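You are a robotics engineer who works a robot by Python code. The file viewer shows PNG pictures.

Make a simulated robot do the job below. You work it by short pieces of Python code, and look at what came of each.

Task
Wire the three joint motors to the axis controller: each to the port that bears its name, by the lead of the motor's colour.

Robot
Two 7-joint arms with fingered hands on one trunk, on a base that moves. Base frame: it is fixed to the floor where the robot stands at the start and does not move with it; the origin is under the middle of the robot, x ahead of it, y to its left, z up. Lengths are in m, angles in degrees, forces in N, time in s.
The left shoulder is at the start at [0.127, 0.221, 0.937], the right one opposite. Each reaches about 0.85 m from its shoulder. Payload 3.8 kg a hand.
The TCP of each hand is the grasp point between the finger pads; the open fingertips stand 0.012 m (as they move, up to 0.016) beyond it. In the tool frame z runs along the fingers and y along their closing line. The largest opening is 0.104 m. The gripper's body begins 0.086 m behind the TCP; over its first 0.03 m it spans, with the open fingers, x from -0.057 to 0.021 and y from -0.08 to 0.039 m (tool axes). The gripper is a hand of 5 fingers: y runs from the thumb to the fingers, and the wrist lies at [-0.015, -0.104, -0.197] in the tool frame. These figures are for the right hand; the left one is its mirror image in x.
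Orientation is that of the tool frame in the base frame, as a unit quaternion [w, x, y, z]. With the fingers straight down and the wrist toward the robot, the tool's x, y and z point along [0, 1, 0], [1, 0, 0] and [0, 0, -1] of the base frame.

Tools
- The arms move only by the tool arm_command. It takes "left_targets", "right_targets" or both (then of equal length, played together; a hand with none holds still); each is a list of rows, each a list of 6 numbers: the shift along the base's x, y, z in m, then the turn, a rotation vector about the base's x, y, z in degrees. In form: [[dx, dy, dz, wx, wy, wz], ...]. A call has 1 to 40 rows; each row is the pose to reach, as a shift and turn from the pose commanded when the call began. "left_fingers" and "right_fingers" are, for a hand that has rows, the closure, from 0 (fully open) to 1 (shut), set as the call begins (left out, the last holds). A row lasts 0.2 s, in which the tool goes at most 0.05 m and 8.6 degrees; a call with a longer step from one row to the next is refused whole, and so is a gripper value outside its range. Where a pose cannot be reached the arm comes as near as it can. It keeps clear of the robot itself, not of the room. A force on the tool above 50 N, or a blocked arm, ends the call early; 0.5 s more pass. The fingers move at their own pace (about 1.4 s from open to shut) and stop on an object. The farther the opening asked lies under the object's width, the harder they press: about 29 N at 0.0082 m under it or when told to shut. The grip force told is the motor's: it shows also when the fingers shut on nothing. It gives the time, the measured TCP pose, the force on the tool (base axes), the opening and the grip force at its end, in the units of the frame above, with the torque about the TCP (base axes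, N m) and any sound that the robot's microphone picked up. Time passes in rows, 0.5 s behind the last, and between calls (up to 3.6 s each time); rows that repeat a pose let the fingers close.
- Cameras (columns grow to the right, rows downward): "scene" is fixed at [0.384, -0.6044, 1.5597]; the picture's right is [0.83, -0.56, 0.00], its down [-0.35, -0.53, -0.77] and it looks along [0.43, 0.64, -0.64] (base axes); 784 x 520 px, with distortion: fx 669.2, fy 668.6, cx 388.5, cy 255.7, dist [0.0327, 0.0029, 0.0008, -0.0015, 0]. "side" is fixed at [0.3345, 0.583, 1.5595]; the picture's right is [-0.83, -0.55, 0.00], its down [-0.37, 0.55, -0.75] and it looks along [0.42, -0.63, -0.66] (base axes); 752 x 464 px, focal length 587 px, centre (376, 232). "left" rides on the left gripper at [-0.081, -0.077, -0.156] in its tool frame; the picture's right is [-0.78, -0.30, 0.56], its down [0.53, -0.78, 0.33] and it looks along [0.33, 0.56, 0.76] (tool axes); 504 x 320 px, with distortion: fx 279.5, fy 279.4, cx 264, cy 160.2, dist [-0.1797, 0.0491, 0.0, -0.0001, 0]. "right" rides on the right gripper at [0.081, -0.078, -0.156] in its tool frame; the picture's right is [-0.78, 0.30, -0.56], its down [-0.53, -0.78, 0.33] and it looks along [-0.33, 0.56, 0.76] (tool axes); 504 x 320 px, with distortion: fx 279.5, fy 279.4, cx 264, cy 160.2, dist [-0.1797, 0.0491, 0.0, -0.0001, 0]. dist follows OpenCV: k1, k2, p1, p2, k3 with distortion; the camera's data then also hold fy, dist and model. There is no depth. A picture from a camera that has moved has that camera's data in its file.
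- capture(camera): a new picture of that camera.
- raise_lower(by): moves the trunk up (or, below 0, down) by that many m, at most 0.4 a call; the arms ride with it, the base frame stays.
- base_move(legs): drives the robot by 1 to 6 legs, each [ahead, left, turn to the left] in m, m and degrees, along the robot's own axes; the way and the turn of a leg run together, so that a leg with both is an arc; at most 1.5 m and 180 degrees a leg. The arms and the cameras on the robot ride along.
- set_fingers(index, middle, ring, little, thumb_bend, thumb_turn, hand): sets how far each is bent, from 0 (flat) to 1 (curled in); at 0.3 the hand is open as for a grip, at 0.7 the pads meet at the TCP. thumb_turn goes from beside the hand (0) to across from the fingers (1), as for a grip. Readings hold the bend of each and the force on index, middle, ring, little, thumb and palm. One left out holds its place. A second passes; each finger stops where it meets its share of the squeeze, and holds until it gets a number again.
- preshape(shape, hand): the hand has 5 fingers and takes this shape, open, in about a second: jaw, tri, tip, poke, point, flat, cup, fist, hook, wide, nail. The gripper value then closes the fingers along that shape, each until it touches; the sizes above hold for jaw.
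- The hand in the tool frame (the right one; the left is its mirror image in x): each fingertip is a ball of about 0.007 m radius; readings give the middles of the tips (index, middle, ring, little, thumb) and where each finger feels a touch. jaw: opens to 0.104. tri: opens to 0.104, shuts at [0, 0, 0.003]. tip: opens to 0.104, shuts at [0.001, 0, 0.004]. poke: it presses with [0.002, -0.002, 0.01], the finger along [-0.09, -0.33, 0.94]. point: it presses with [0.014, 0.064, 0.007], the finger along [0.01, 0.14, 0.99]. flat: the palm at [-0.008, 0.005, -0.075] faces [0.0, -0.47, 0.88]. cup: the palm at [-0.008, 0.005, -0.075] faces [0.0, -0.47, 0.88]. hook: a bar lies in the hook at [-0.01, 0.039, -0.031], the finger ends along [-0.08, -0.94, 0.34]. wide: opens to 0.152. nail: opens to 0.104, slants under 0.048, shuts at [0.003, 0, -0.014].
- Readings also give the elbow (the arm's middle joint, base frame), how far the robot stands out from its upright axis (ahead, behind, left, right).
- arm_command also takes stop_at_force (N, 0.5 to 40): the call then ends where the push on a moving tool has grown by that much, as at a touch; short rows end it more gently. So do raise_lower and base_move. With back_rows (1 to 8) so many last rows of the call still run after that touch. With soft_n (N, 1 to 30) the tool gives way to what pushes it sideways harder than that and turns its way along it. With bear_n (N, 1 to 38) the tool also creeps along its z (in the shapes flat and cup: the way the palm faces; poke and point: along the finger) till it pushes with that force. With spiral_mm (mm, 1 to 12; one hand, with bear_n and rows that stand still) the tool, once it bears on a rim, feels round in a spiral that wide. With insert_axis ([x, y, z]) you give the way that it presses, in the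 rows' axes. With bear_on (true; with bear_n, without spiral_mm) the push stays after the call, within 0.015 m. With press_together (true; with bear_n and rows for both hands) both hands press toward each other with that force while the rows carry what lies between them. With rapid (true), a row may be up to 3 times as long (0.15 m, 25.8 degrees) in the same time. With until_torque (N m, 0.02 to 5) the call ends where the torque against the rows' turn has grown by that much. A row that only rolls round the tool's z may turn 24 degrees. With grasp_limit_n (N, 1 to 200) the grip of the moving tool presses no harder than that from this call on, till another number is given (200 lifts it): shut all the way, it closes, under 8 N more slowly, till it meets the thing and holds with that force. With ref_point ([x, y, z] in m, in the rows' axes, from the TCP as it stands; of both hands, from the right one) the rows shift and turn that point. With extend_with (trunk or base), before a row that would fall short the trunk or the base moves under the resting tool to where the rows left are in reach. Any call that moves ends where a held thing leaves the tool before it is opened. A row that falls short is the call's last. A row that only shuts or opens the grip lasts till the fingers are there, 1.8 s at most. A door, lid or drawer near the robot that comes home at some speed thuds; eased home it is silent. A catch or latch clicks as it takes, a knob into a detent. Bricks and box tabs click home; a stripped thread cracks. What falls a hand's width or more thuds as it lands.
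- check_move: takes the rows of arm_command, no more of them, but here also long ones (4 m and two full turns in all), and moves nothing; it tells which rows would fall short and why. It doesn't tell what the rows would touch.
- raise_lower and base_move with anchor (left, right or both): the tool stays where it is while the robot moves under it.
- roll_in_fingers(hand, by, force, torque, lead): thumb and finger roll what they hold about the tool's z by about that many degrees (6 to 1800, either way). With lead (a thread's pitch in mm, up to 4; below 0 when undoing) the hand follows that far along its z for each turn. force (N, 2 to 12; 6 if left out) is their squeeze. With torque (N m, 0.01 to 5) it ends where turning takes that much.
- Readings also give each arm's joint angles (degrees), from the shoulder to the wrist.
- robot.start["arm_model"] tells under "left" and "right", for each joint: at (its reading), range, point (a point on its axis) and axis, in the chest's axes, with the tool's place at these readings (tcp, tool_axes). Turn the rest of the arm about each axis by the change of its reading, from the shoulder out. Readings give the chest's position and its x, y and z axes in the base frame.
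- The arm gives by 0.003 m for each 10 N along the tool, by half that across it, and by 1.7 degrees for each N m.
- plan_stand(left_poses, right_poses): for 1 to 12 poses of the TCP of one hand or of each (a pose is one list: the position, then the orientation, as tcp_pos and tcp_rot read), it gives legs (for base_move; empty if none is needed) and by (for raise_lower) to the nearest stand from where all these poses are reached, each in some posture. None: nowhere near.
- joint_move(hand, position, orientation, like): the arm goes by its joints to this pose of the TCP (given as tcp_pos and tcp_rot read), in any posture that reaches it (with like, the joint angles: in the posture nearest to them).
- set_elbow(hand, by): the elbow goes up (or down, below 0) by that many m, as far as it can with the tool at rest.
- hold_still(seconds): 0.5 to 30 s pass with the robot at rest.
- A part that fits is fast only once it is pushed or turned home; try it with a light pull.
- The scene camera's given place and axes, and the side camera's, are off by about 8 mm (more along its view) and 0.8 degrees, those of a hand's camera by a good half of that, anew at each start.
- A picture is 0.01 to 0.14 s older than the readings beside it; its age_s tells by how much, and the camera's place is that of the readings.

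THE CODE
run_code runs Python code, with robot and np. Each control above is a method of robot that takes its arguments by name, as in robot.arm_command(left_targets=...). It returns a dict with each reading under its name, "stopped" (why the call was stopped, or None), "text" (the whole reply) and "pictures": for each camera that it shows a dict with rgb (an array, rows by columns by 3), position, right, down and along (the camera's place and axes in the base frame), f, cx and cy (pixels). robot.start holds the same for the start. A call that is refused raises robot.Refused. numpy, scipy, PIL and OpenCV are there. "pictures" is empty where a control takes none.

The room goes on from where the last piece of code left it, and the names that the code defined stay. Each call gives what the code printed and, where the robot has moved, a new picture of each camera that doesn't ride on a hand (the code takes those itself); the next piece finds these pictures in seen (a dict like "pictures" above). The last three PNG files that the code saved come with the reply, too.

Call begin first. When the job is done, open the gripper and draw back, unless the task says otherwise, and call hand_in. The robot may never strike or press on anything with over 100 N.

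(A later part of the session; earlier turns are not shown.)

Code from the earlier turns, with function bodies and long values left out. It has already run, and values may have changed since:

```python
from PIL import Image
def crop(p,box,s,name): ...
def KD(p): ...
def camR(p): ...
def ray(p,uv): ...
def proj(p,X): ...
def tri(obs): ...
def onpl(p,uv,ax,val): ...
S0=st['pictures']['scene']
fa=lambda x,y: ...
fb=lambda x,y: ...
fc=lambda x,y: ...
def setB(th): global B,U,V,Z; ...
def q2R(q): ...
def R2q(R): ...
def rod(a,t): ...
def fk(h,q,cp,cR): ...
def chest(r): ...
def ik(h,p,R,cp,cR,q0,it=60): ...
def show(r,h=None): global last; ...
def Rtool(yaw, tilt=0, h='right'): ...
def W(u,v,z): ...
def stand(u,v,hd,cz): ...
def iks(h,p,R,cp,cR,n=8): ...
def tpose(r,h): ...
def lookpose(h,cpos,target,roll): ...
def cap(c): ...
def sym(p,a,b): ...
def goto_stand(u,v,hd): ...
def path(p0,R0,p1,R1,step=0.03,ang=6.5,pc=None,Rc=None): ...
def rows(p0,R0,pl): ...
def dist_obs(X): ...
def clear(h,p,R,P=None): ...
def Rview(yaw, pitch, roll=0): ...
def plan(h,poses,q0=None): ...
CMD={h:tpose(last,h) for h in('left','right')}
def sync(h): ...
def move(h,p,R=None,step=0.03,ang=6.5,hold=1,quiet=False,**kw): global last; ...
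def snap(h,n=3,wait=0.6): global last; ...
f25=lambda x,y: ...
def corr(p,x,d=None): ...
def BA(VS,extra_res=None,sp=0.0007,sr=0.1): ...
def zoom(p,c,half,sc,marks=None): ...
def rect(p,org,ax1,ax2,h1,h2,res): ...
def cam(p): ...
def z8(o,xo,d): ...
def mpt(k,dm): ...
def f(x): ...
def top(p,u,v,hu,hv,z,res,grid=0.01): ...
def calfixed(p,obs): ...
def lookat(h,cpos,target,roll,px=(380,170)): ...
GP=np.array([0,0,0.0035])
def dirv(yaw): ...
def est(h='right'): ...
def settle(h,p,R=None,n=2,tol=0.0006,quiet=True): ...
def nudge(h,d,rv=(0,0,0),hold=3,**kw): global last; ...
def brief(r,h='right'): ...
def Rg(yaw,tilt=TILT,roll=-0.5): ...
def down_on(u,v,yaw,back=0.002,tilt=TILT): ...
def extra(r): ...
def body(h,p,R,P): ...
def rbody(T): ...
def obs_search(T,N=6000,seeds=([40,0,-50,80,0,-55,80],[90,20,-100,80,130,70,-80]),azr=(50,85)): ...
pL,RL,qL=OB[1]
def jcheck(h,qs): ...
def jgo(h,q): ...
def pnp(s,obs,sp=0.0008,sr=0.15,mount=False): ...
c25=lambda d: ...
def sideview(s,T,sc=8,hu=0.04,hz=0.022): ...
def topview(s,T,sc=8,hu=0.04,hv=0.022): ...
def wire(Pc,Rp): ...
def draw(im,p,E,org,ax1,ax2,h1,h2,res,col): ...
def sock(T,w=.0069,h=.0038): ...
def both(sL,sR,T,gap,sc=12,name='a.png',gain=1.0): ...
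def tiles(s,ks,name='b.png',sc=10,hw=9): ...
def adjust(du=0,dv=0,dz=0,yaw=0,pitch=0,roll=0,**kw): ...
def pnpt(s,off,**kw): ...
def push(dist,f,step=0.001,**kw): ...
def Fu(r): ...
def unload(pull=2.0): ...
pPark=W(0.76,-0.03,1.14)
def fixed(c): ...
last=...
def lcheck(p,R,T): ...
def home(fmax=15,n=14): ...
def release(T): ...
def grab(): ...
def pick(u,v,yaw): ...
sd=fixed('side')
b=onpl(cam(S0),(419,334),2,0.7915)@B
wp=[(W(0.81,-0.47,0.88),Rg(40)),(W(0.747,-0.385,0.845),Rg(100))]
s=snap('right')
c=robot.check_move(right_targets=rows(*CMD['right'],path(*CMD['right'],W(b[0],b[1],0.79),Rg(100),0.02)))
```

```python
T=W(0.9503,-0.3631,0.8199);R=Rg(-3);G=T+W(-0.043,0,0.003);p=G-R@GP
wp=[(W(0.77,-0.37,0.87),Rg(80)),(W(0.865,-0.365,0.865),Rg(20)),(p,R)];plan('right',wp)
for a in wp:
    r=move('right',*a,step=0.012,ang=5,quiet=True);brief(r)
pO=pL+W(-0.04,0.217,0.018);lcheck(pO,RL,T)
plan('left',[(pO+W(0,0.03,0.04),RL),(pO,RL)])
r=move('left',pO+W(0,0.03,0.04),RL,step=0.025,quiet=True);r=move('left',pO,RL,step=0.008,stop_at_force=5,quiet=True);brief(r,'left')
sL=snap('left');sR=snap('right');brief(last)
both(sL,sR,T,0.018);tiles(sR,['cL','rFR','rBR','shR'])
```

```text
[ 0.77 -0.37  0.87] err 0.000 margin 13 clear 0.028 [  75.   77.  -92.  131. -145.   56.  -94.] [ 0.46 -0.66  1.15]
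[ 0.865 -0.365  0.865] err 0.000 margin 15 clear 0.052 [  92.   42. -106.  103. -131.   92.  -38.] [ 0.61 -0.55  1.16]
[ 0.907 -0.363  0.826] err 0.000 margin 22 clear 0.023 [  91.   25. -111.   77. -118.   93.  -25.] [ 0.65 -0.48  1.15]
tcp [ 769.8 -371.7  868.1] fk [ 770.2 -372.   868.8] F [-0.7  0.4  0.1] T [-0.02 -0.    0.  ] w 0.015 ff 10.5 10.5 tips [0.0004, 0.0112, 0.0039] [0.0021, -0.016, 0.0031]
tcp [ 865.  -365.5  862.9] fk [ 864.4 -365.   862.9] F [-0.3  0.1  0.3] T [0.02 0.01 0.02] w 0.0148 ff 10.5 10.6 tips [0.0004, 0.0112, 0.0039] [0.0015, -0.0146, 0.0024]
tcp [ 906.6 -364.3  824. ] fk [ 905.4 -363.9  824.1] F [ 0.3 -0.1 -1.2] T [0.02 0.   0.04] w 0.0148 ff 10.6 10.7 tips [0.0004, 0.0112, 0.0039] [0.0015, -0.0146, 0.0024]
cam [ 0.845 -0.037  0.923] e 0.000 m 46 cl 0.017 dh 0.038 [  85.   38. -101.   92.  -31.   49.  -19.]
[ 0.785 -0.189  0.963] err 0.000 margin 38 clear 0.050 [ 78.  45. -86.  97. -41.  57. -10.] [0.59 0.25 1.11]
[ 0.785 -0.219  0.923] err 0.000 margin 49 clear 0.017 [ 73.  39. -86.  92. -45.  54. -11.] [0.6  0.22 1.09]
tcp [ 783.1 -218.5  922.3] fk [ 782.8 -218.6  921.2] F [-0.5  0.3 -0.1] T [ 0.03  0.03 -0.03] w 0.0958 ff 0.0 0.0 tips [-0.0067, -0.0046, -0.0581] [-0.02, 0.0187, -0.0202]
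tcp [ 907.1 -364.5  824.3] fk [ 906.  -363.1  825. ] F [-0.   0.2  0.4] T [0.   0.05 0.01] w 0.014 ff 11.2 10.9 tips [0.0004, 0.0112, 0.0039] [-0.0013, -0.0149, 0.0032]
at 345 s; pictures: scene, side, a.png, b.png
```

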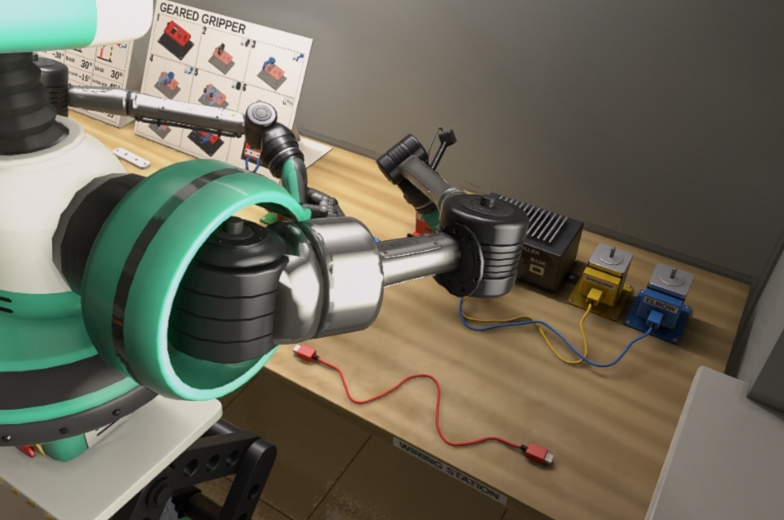

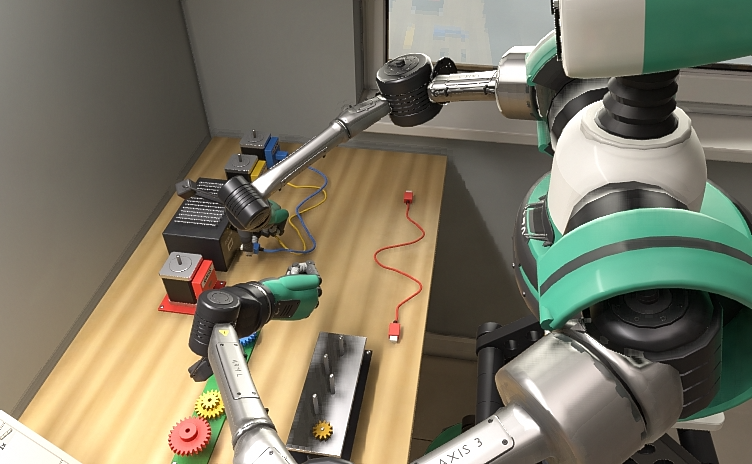

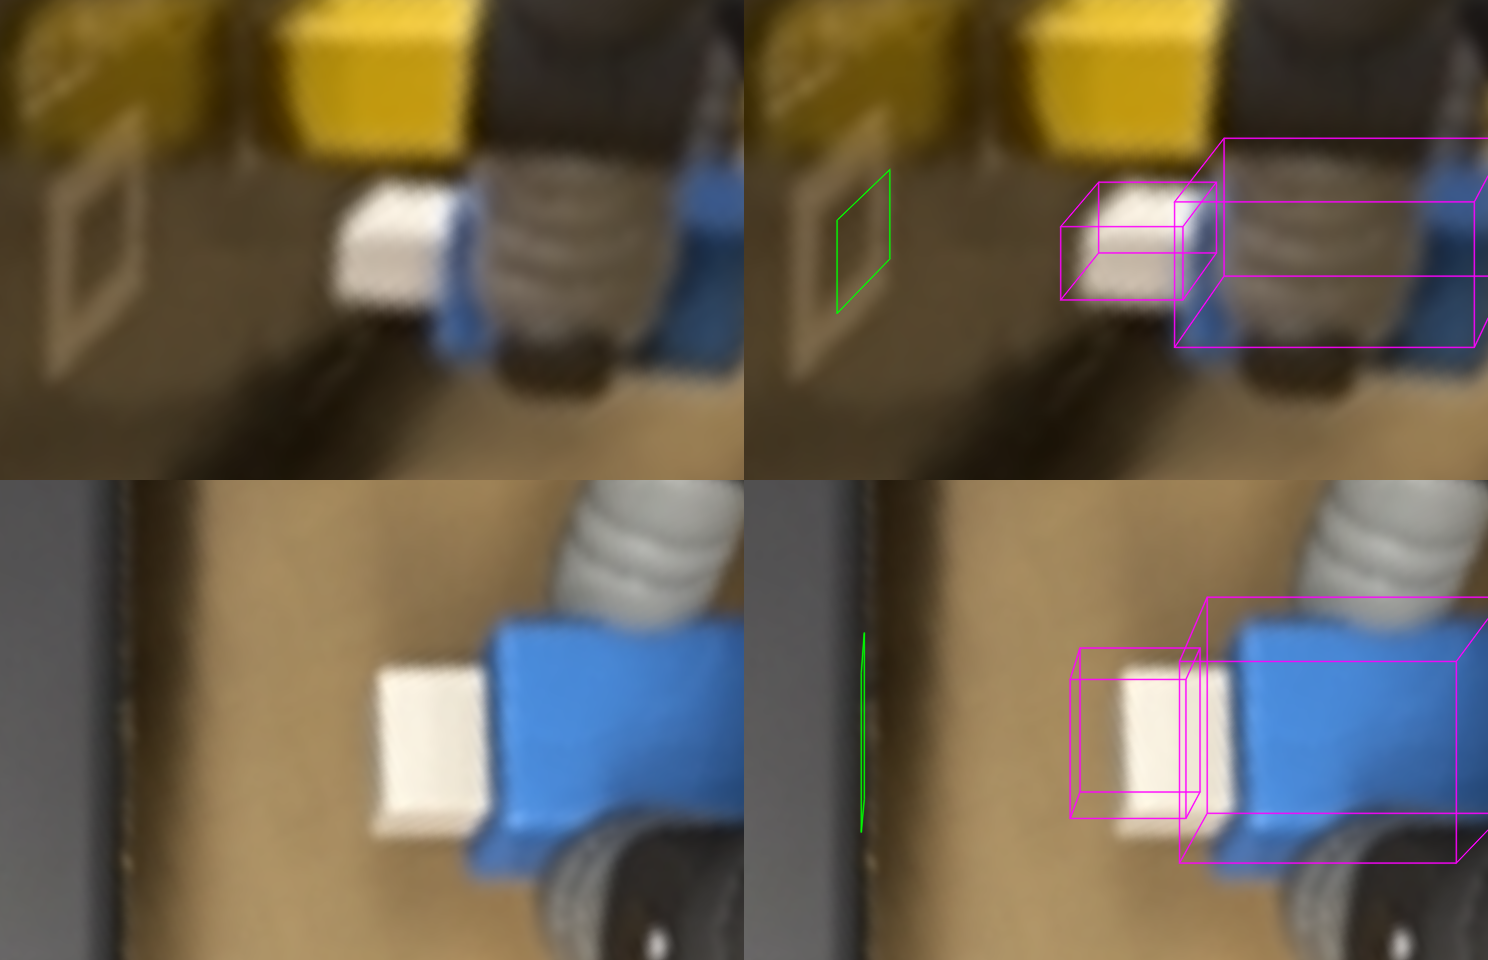

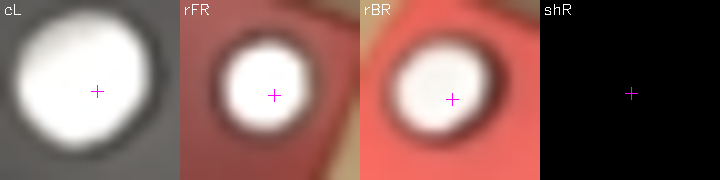

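```python
r=adjust(du=16,dv=-2.2,dz=-0.5,yaw=-2,pitch=-2.3,stop_at_force=3)
last=robot.hold_still(seconds=1.5);brief(last)
sL=snap('left');sR=snap('right');brief(last);both(sL,sR,T,0.006);tiles(sR,['cL','rFR','rBR','shR'])
```

```text
tcp [ 921.6 -365.1  825.5] fk [ 922.3 -364.8  825.4] F [-0.3 -1.2  0.6] T [-0.01 -0.    0.02] w 0.0144 ff 11.3 11.0 tips [0.0008, 0.0131, 0.004] [0.0004, -0.0148, 0.0023]
tcp [ 921.5 -365.3  825.4] fk [ 922.1 -364.2  825.5] F [-0.3  0.3 -1.1] T [-0.02  0.02  0.04] w 0.0144 ff 11.1 11.2 tips [0.0008, 0.0131, 0.004] [0.0004, -0.0148, 0.0023]
tcp [ 921.5 -365.3  825.4] fk [ 922.1 -364.2  825.5] F [-0.1 -0.6  0.1] T [-0.    0.02 -0.02] w 0.0129 ff 10.5 10.1 tips [0.0008, 0.0131, 0.004] [0.0004, -0.0148, 0.0023]
at 350 s; pictures: scene, side, a.png, b.png
```

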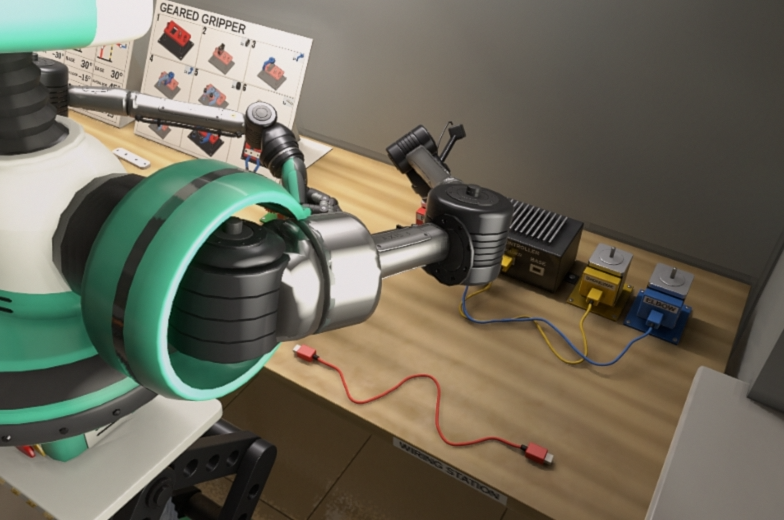

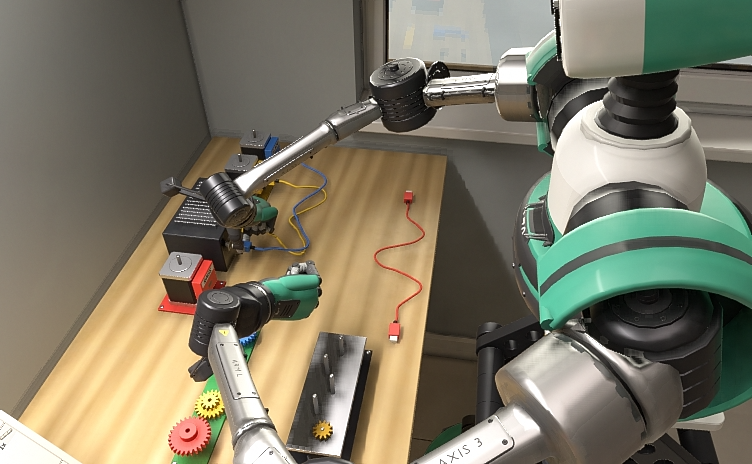

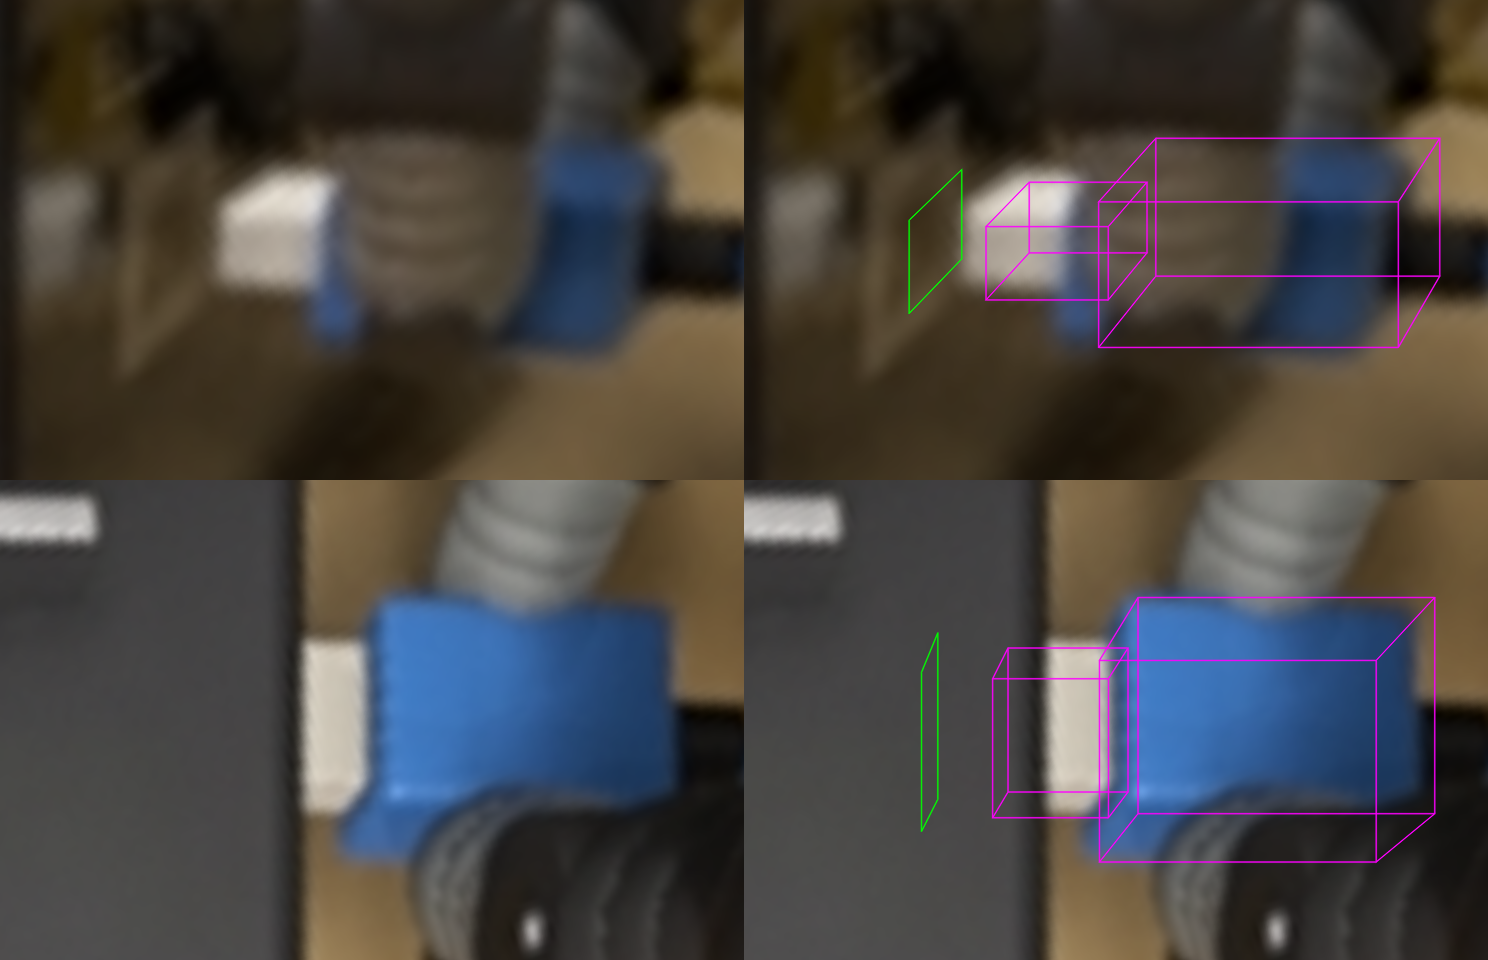

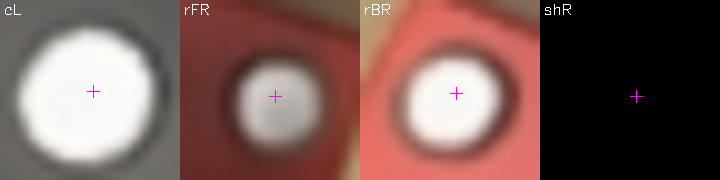

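```python
r=adjust(du=2,dv=0.8,dz=-0.8)
r=push(0.009,3.5)
sL=snap('left');sR=snap('right');brief(last);both(sL,sR,T,-0.003,sc=10);tiles(sR,['cL','rFR','rBR'])
```

```text
tcp [ 923.3 -364.5  825.5] fk [ 924.  -363.8  824.8] F [ 0.9 -0.7 -0.1] T [-0.01 -0.    0.05] w 0.0128 ff 10.5 10.2 tips [0.0008, 0.0131, 0.004] [0.0004, -0.0148, 0.0023]
   TEXT ['stopped in row 10 (right hand): force stop']
tcp [ 930.2 -364.2  824.1] fk [ 929.5 -363.5  825. ] F [-1.   0.4  0.5] T [ 0.02 -0.01  0.01] w 0.0129 ff 10.2 10.0 tips [0.0008, 0.0131, 0.004] [0.0006, -0.0138, 0.0016]
   TEXT ['stopped in row 10 (right hand): force stop']
tcp [ 930.  -364.1  824. ] fk [ 929.2 -363.   825. ] F [-3.2  0.6  0.7] T [-0.02 -0.05  0.01] w 0.0138 ff 10.1 10.0 tips [0.0021, 0.0129, 0.0038] [0.001, -0.0141, 0.0029]
at 354 s; pictures: scene, side, a.png, b.png
```

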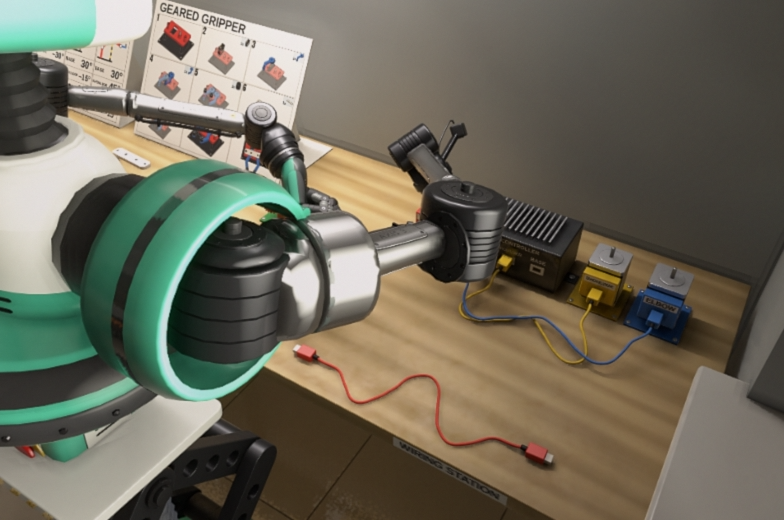

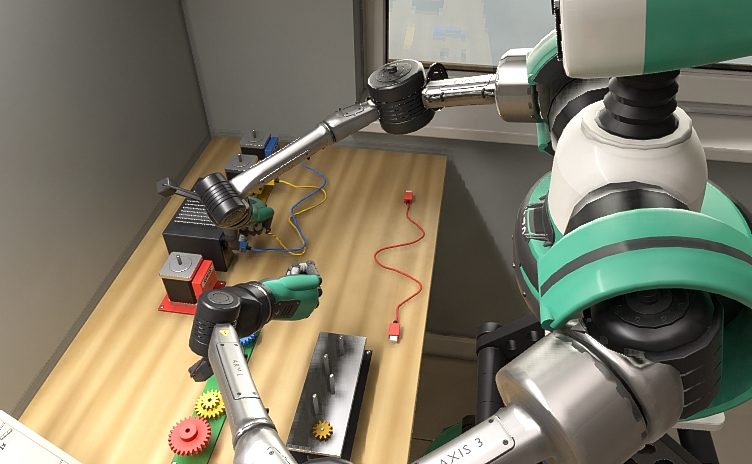

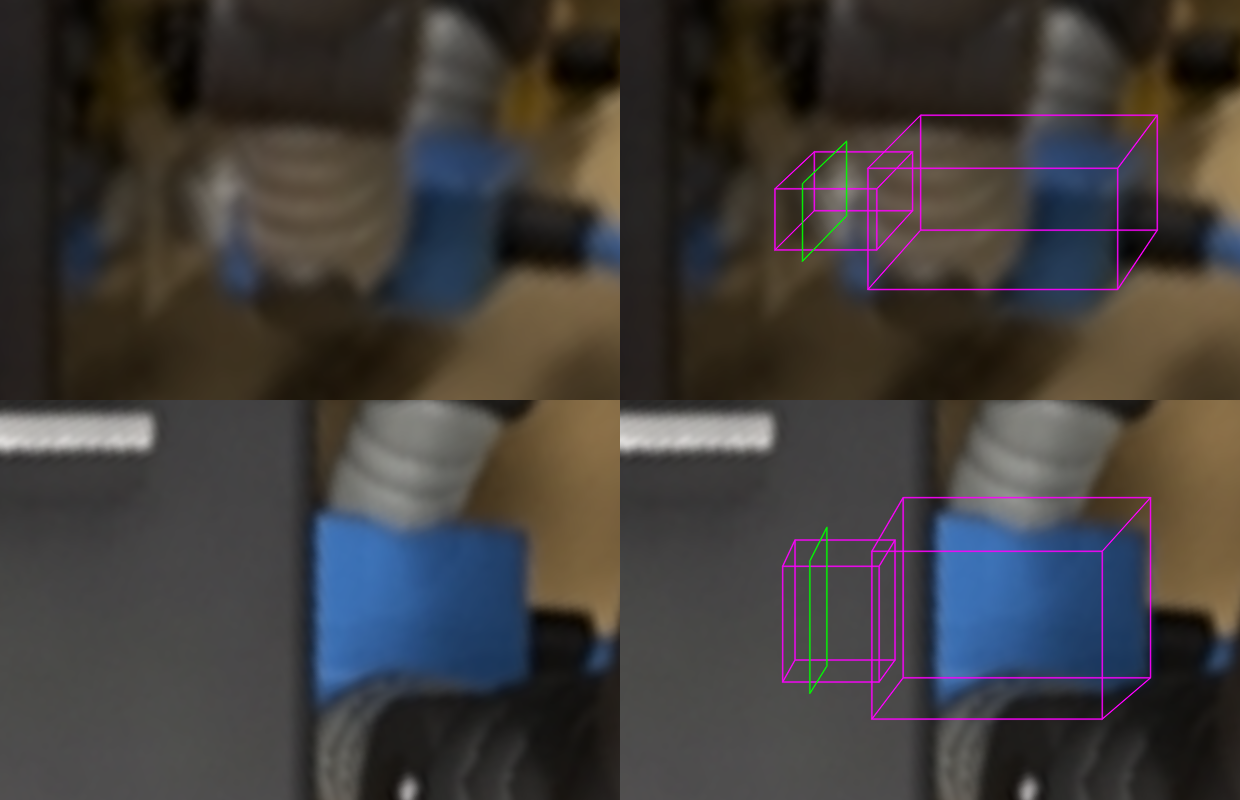

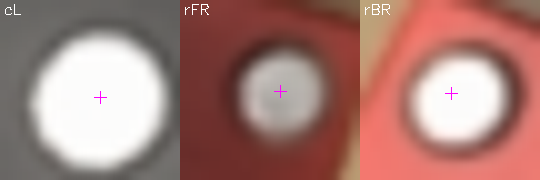

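```python
r=adjust(dz=2.0,dv=-0.7)
r=nudge('right',0.002*U);brief(r)
sL=snap('left');sR=snap('right');brief(last);both(sL,sR,T,-0.004,sc=10)
```

```text
tcp [ 929.2 -365.2  826.2] fk [ 929.2 -364.   825.9] F [-2.1  1.  -0.4] T [ 0.02 -0.03  0.03] w 0.0137 ff 9.8 10.2 tips [0.0021, 0.0129, 0.0038] [0.001, -0.0141, 0.0029]
tcp [ 929.8 -364.7  827. ] fk [ 929.9 -364.6  825.7] F [-5.6  0.8 -0.5] T [-0.01  0.03 -0.02] w 0.0138 ff 9.8 10.4 tips [0.0021, 0.0129, 0.0038] [0.0001, -0.0148, 0.002]
tcp [ 930.2 -364.5  827.1] fk [ 930.4 -363.9  826.6] F [-5.8  0.6  0.3] T [-0.    0.02  0.  ] w 0.016 ff 10.8 11.4 tips [0.0009, 0.0121, 0.0027] [0.0018, -0.0154, 0.0019]
at 357 s; pictures: scene, side, a.png
```

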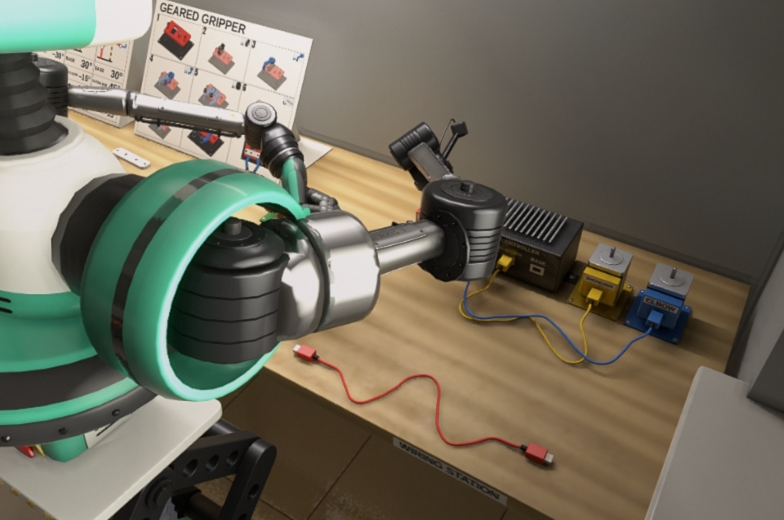

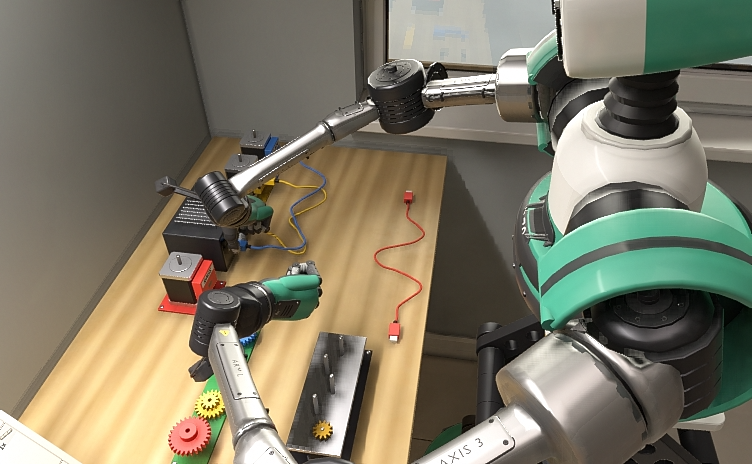

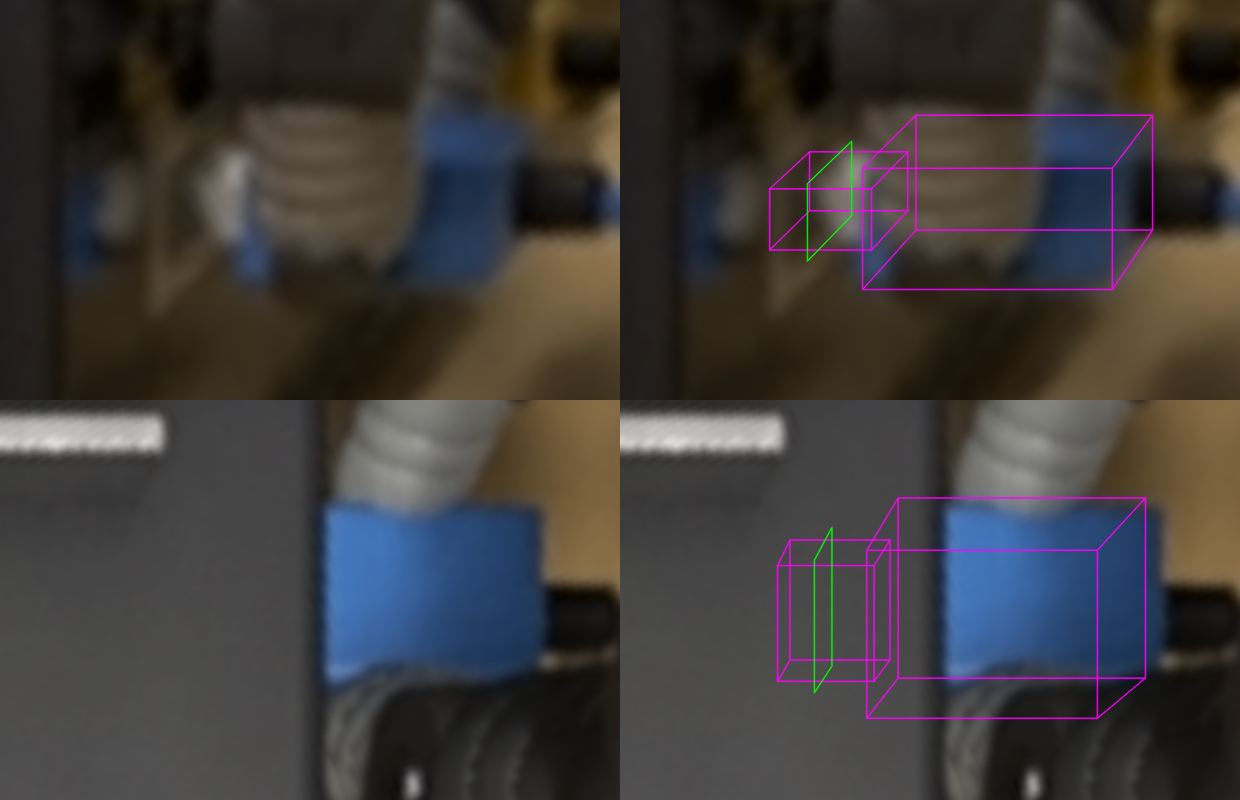

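```python
ok=home(fmax=14);print(ok,last.get('right_touch'))
sL=snap('left');sR=snap('right');brief(last);both(sL,sR,T,-0.010,sc=10,gain=1.3)
```

```text
tcp [ 929.9 -365.1  827.3] fk [ 930.6 -364.5  826.6] F [-4.4  1.4  0.6] T [-0.01 -0.    0.06] w 0.013 ff 25.1 26.2 tips [0.0009, 0.0121, 0.0027] [0.001, -0.0148, 0.002]
[ 931.2 -364.2  825.8] [-6.2  0.8 -0.3] 25.3
[ 933.2 -365.1  825.9] [-7.8  1.1  1.3] 25.4
[ 933.2 -364.8  825.6] [-9.7  0.3  0.4] 25.9
[ 933.6 -364.7  825.8] [-10.5   0.3   0.8] 27.2
[ 934.7 -363.3  826.1] [-13.6   0.5   0.4] 27.2
[ 938.2 -365.7  827.2] [-10.9   0.8   0.6] 27.0
   TEXT ['heard: snap']
tcp [ 938.5 -365.6  827.2] fk [ 938.7 -364.1  827.6] F [-10.    0.6   0.2] T [-0.03  0.01  0.04] w 0.0125 ff 27.0 27.8 tips [0.0009, 0.0121, 0.0027] [-0.0005, -0.0136, 0.0018]
True [[-0.0003, 0.0086, 0.0028], None, None, None, [-0.0004, -0.0086, 0.002]]
tcp [ 938.6 -365.7  827.2] fk [ 939.  -363.9  827.4] F [-9.4  1.4  0.2] T [-0.02  0.07  0.03] w 0.0125 ff 27.0 27.7 tips [0.0009, 0.0121, 0.0027] [-0.0005, -0.0136, 0.0018]
at 364 s; pictures: scene, side, a.png
```

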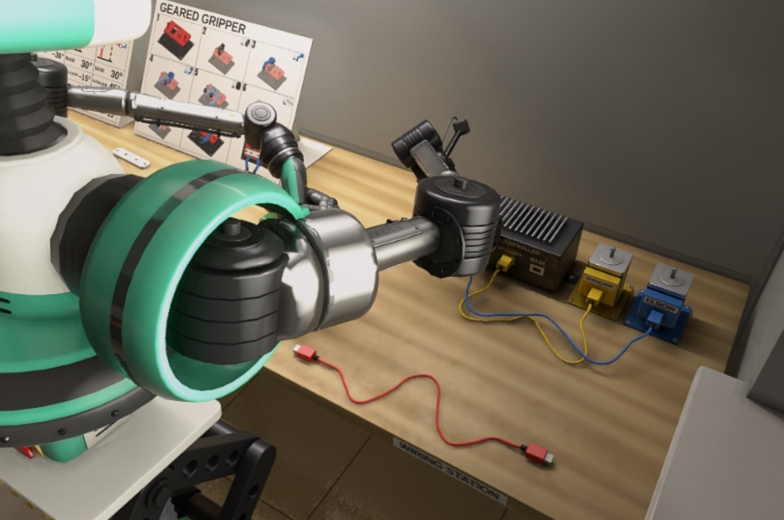

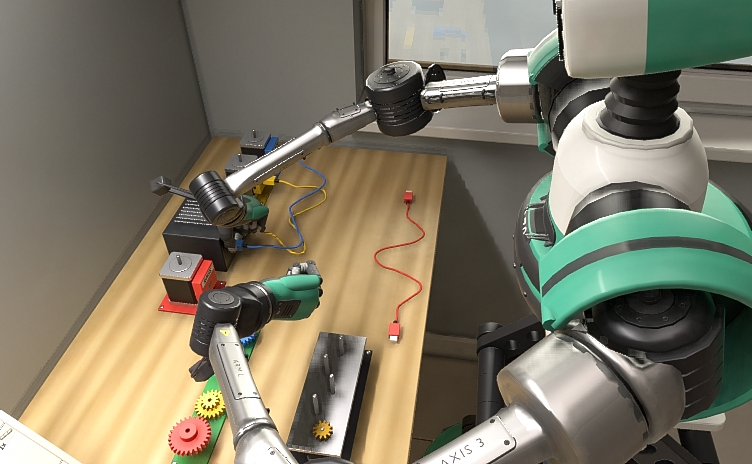

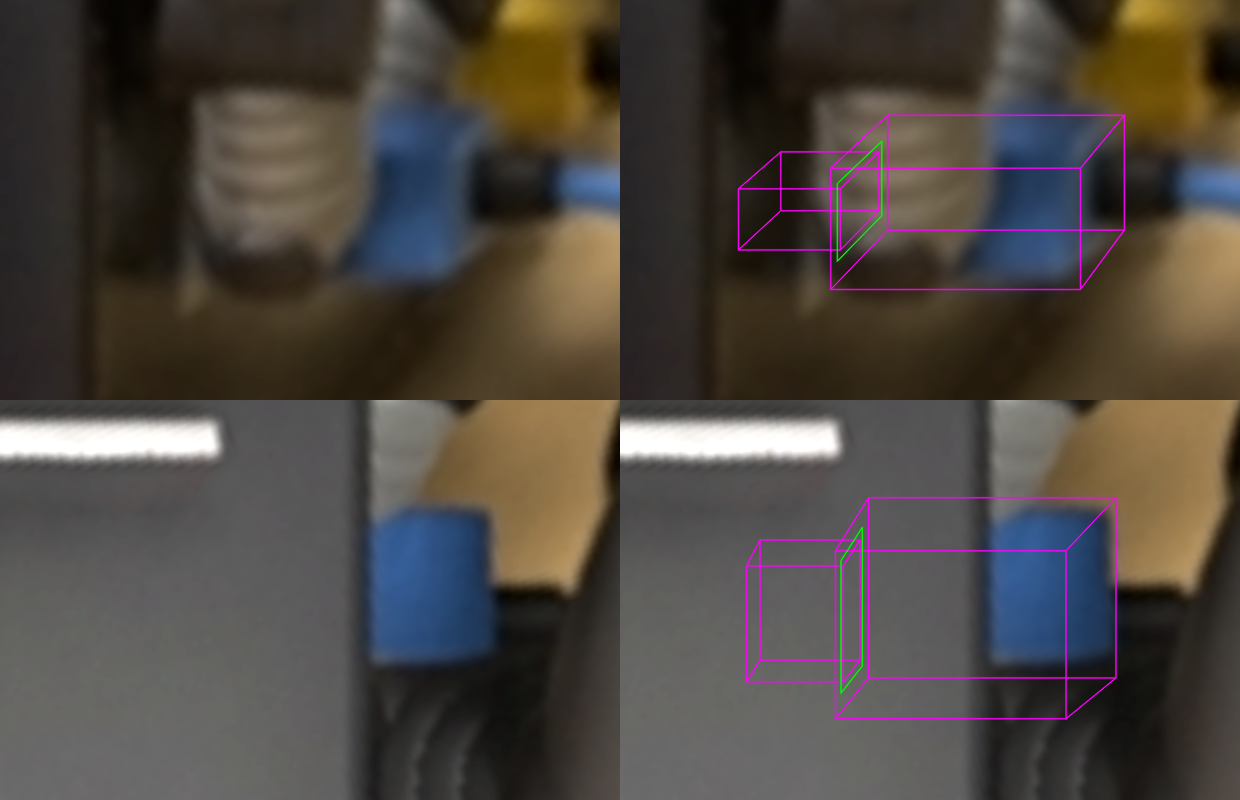

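```python
release(T)
r=move('left',CMD['left'][0]+W(0,0.03,0.07),RL,step=0.02,quiet=True);r=move('left',W(0.76,0.03,1.16),RL,quiet=True)
r=move('right',CMD['right'][0]+W(-0.03,0.0,0.03),quiet=True)
cp,cR=chest(last);x,y,hd=last['robot x, y, heading'];print(np.array([x,y,0])@B,cp@B)
for du in (0,-0.05,-0.1,-0.15):
    o=[]
    for (u,v,yaw) in [(0.62,-0.236,90),(0.66,-0.27,115),(0.66,-0.27,130),(0.70,-0.525,-105),(0.70,-0.525,-120),(0.70,-0.525,-135)]:
        q0=np.array([90,50,-110,110,-120,85,-40.])+np.array([0,0,0,0,-0.3,-0.2,-0.7])*yaw
        q,e,m,P=ik('right',W(u,v,0.792),Rg(yaw),cp+du*U,cR,q0,50);o.append((round(m) if e<0.002 else -1))
    print(du,o)
for a in iks('right',W(0.62,-0.236,0.792),Rg(90),cp,cR,12)[:5]:print(round(a[0]),a[1].round(),(a[2][3]@B).round(2))
```

```text
-7.4 937.9 | -5.1 937.5 | -1.5 935.9 | 1.8 935.4 | 
tcp [ 935.9 -364.1  827. ] fk [ 937.2 -364.6  827.1] F [-1.4  3.7 -1.7] T [-0.04  0.01  0.07] w 0.0122 ff 25.2 27.6 tips [0.0006, 0.0118, 0.004] [0.002, -0.0135, 0.0014]
tcp [ 937.2 -365.   826.3] fk [ 936.9 -364.4  827.2] F [ 0.1 -0.4  0.4] T [ 0.02  0.   -0.01] w 0.026 ff 0.1 0.1 tips [-0.0003, 0.02, 0.0039] [0.0015, -0.0205, 0.0026]
tcp [ 929.  -364.2  856.6] fk [ 928.3 -364.3  856. ] F [ 1.1  0.7 -0.4] T [-0.    0.04  0.01] w 0.026 ff 0.0 0.0 tips [-0.0003, 0.02, 0.0039] [0.0015, -0.0205, 0.0026]
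[ 0.3359 -0.1538  0.    ] [ 0.3351 -0.1579  1.1873]
0 [-1, 7, 13, 18, 21, 24]
-0.05 [-1, 16, 22, 17, 18, 21]
-0.1 [-1, 25, 21, 14, 14, 16]
-0.15 [6, 35, 7, -1, -1, -1]
2 [ 51.  59. -99. 142.  -1. -73. 102.] [ 0.5  -0.61  1.05]
2 [  66.   56. -114.  142.    1.  -73.  111.] [ 0.53 -0.61  1.08]
2 [ 10.  54. -60. 142.  -5. -72.  81.] [ 0.4  -0.6   0.99]
2 [-33.   8. -22. 142. -11. -64.  25.] [ 0.21 -0.41  0.94]
2 [-34.   7. -22. 142. -11. -64.  24.] [ 0.21 -0.4   0.94]
at 377 s; pictures: scene, side, a.png
```

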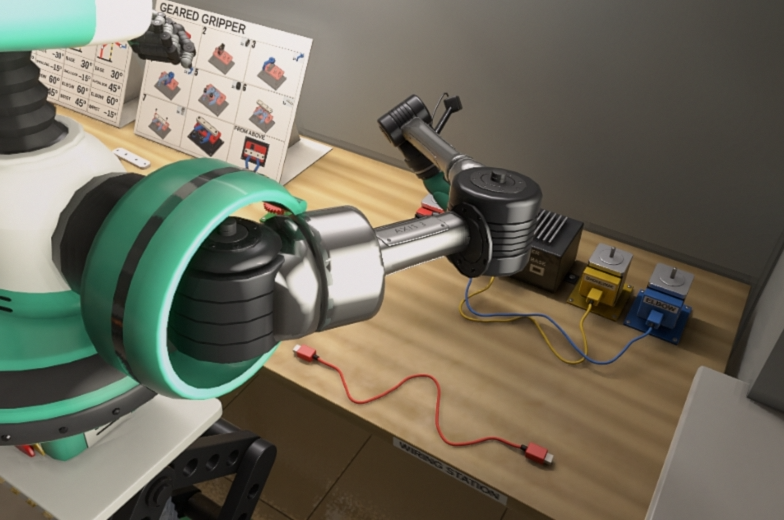

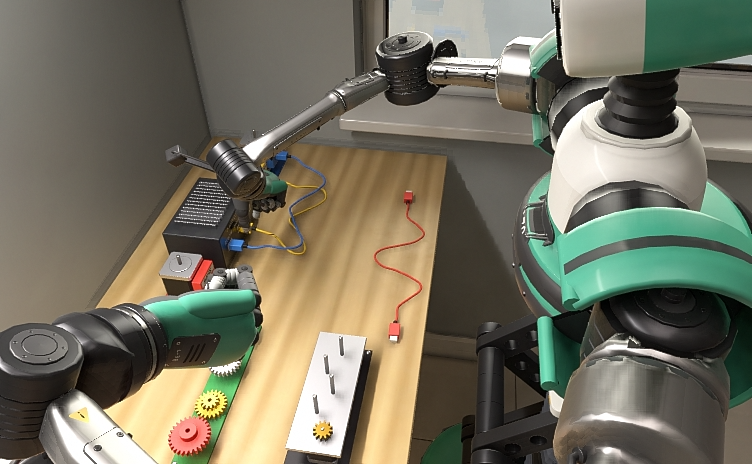

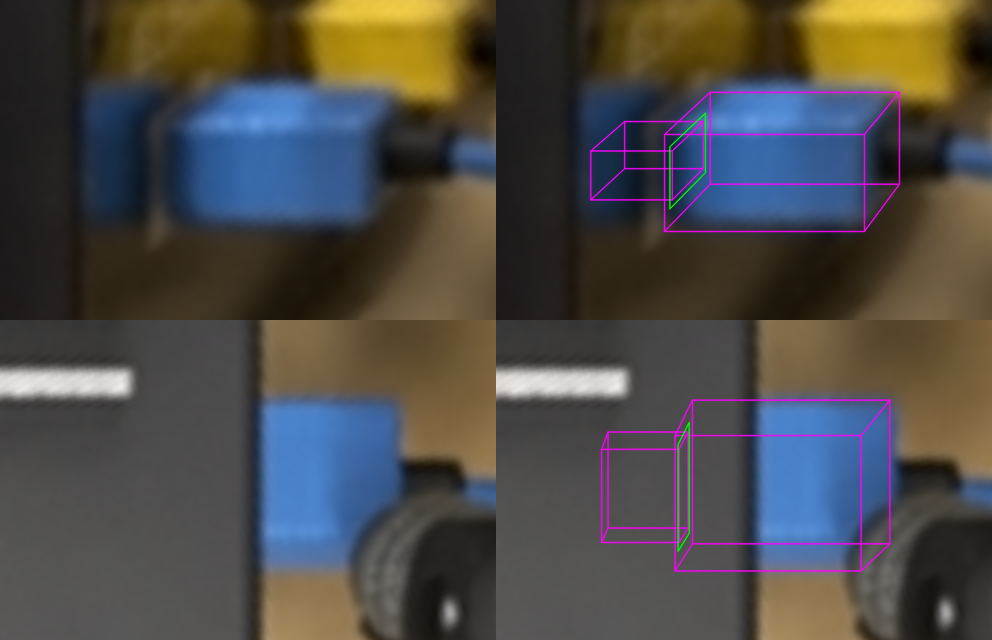

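```python
wp=[(W(0.78,-0.50,0.88),Rg(-45)),(W(0.642,-0.572,0.845),Rg(-90))];plan('right',wp+[(W(0.642,-0.596,0.792),Rg(-90))])
for a in wp:r=move('right',*a,quiet=True,right_fingers=0.70)
s=snap('right');show(last,'right')
Image.fromarray(top(cam(s),0.642,-0.598,0.04,0.05,0.7915,0.000125)).save('a.png')
```

```text
[ 0.78 -0.5   0.88] err 0.000 margin 10 clear 0.057 [ 105.   50. -120.   98.  -96.  103.    6.] [ 0.58 -0.58  1.2 ]
[ 0.642 -0.572  0.845] err 0.000 margin 11 clear 0.045 [  94.   75. -113.  106.  -87.  103.   36.] [ 0.48 -0.65  1.17]
[ 0.642 -0.596  0.792] err 0.000 margin 15 clear -0.008 [  84.   73. -109.   98.  -91.   98.   31.] [ 0.48 -0.65  1.15]
t 381.9 stopped None
right uvz [ 0.643  -0.5718  0.8435] F [-0.5295 -0.199   1.1   ] T [-0.0174 -0.0141  0.03  ] w 0.0317 g 0.1 ff [0.0, 0.0, 0.0, 0.1, 0.0, 0.0]
   q [94.8, 74.8, -113.2, 106.0, -86.7, 103.4, 36.1] elbow [ 0.4787 -0.6568  1.1672]
at 382 s; pictures: scene, side, a.png
```

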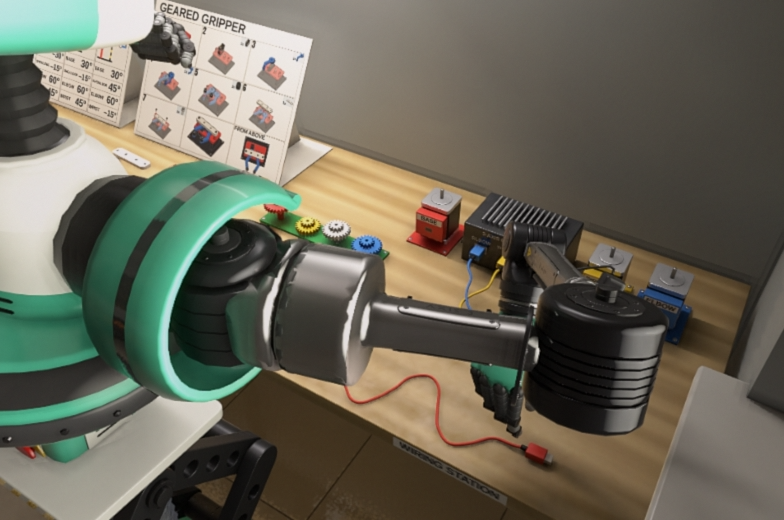

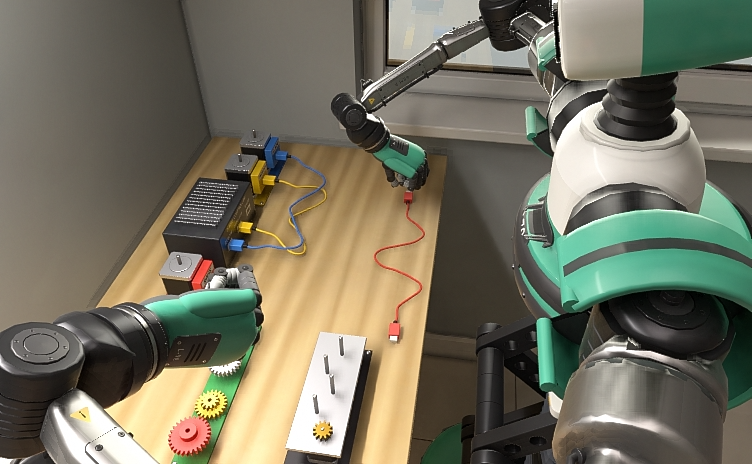

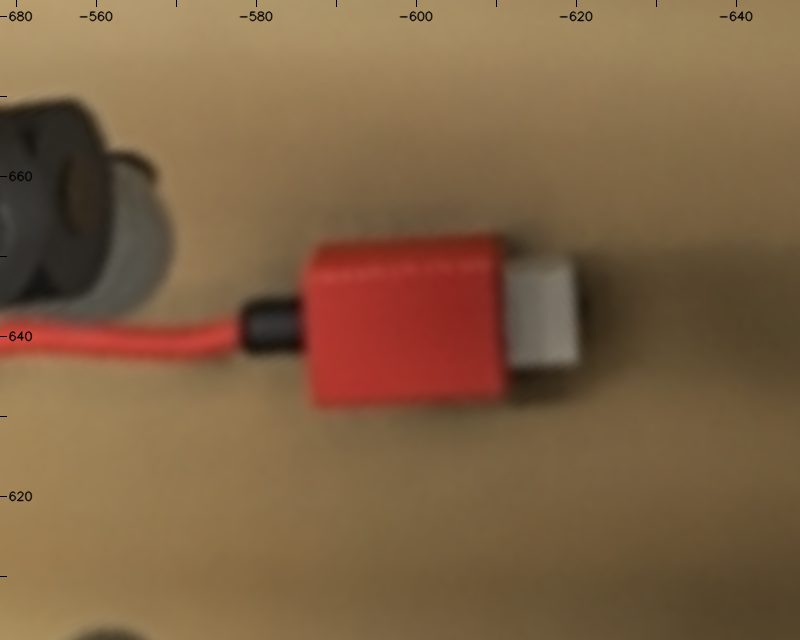

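```python
pick(0.641,-0.5978,-87.3)
```

```text
settled err [-0.9  0.8 -0.2] fk [ 0.1 -0.7  1.7]
   TEXT ['stopped in row 10 (right hand): force stop']
tcp [ 639.9 -595.9  793.4] fk [ 639.2 -594.9  792.7] F [0.5 0.2 1.3] T [0.02 0.01 0.01] w 0.0319 ff 0.8 0.2 tips [-0.0006, 0.0218, 0.0033] [-0.0003, -0.0236, 0.003]
   TEXT ['stopped in row 10 (right hand): force stop']
G off [-0.9 -0.8  1. ]
tcp [ 640.9 -595.6  791.4] fk [ 640.3 -595.8  793. ] F [-0.1 -0.5  0.4] T [ 0.   -0.01 -0.04] w 0.0328 ff 0.6 0.2 tips [-0.0004, 0.0227, 0.0043] [-0.0003, -0.0236, 0.003]
tcp [ 640.3 -595.7  792.8] fk [ 639.9 -594.8  793. ] F [-0.1  0.2  0.6] T [ 0.    0.   -0.01] w 0.0137 ff 6.0 5.5 tips [0.0013, 0.0134, 0.0038] [0.0003, -0.0143, 0.0029]
tcp [ 639.6 -596.4  807.5] fk [ 640.  -595.7  809.1] F [ 0.2 -0.4 -0.8] T [-0.01  0.02 -0.02] w 0.0138 ff 5.2 5.2 tips [0.0007, 0.0134, 0.0031] [0.0003, -0.0143, 0.0029]
[[0.0002, 0.0086, 0.0042], None, None, None, [-0.0002, -0.0088, 0.0028]]
at 393 s; pictures: scene, side, a.png
```

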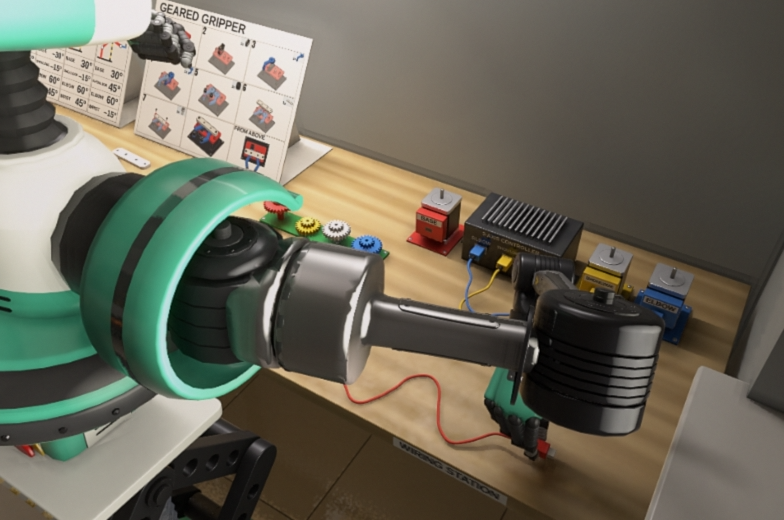

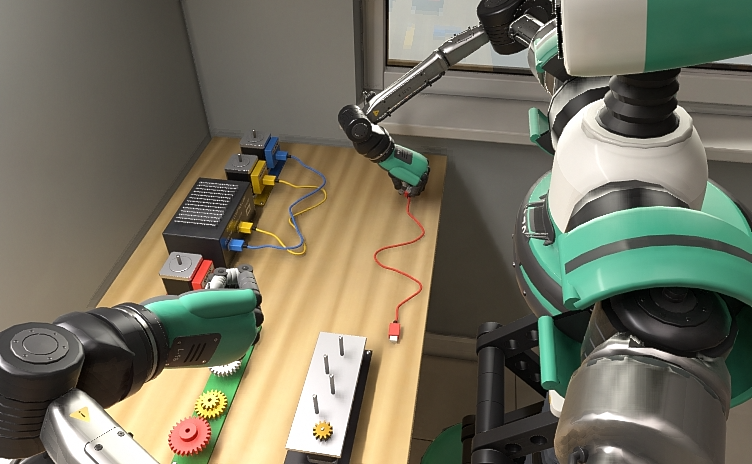

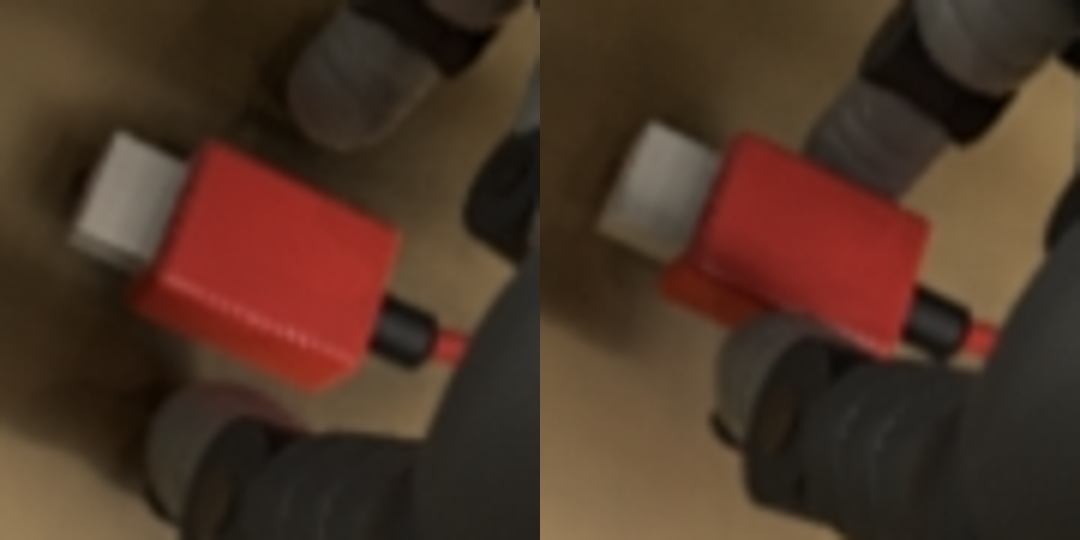

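```python
r=nudge('right',[0,0,0],hold=5,right_fingers=1.0,grasp_limit_n=20);brief(r)
wp=[(W(0.76,-0.64,0.83),Rg(-65)),(W(0.865,-0.655,0.865),Rg(-50))];plan('right',wp)
for a in wp:
    r=move('right',*a,step=0.01,ang=4,quiet=True);brief(r)
sd=fixed('side');Image.fromarray(top(cam(sd),0.76,-0.45,0.2,0.3,0.786,0.0006,0.025)).save('b.png')
```

```text
tcp [ 639.6 -596.5  807.3] fk [ 639.3 -596.   808.2] F [-0.3 -0.4  0.5] T [-0.02 -0.    0.01] w 0.0145 ff 7.9 8.0 tips [0.0009, 0.0131, 0.0039] [0.0003, -0.0143, 0.0029]
[ 0.76 -0.64  0.83] err 0.000 margin 14 clear 0.013 [  91.   61. -111.   80. -101.  101.    1.] [ 0.54 -0.62  1.16]
[ 0.865 -0.655  0.865] err 0.000 margin 15 clear 0.035 [  93.   46. -111.   57. -105.   98.  -23.] [ 0.6  -0.57  1.16]
tcp [ 760.5 -638.8  828.4] fk [ 759.8 -638.7  829.8] F [ 0.5  0.3 -1.1] T [-0.01  0.02 -0.03] w 0.0145 ff 8.0 8.0 tips [0.0009, 0.0131, 0.0039] [0.0003, -0.0143, 0.0029]
tcp [ 864.9 -655.7  862.5] fk [ 865.1 -655.7  863.1] F [-0.7 -0.9 -0.6] T [-0.03 -0.04 -0.03] w 0.0145 ff 8.2 8.2 tips [0.0009, 0.0131, 0.0039] [0.0009, -0.0142, 0.0035]
at 400 s; pictures: scene, side, b.png
```

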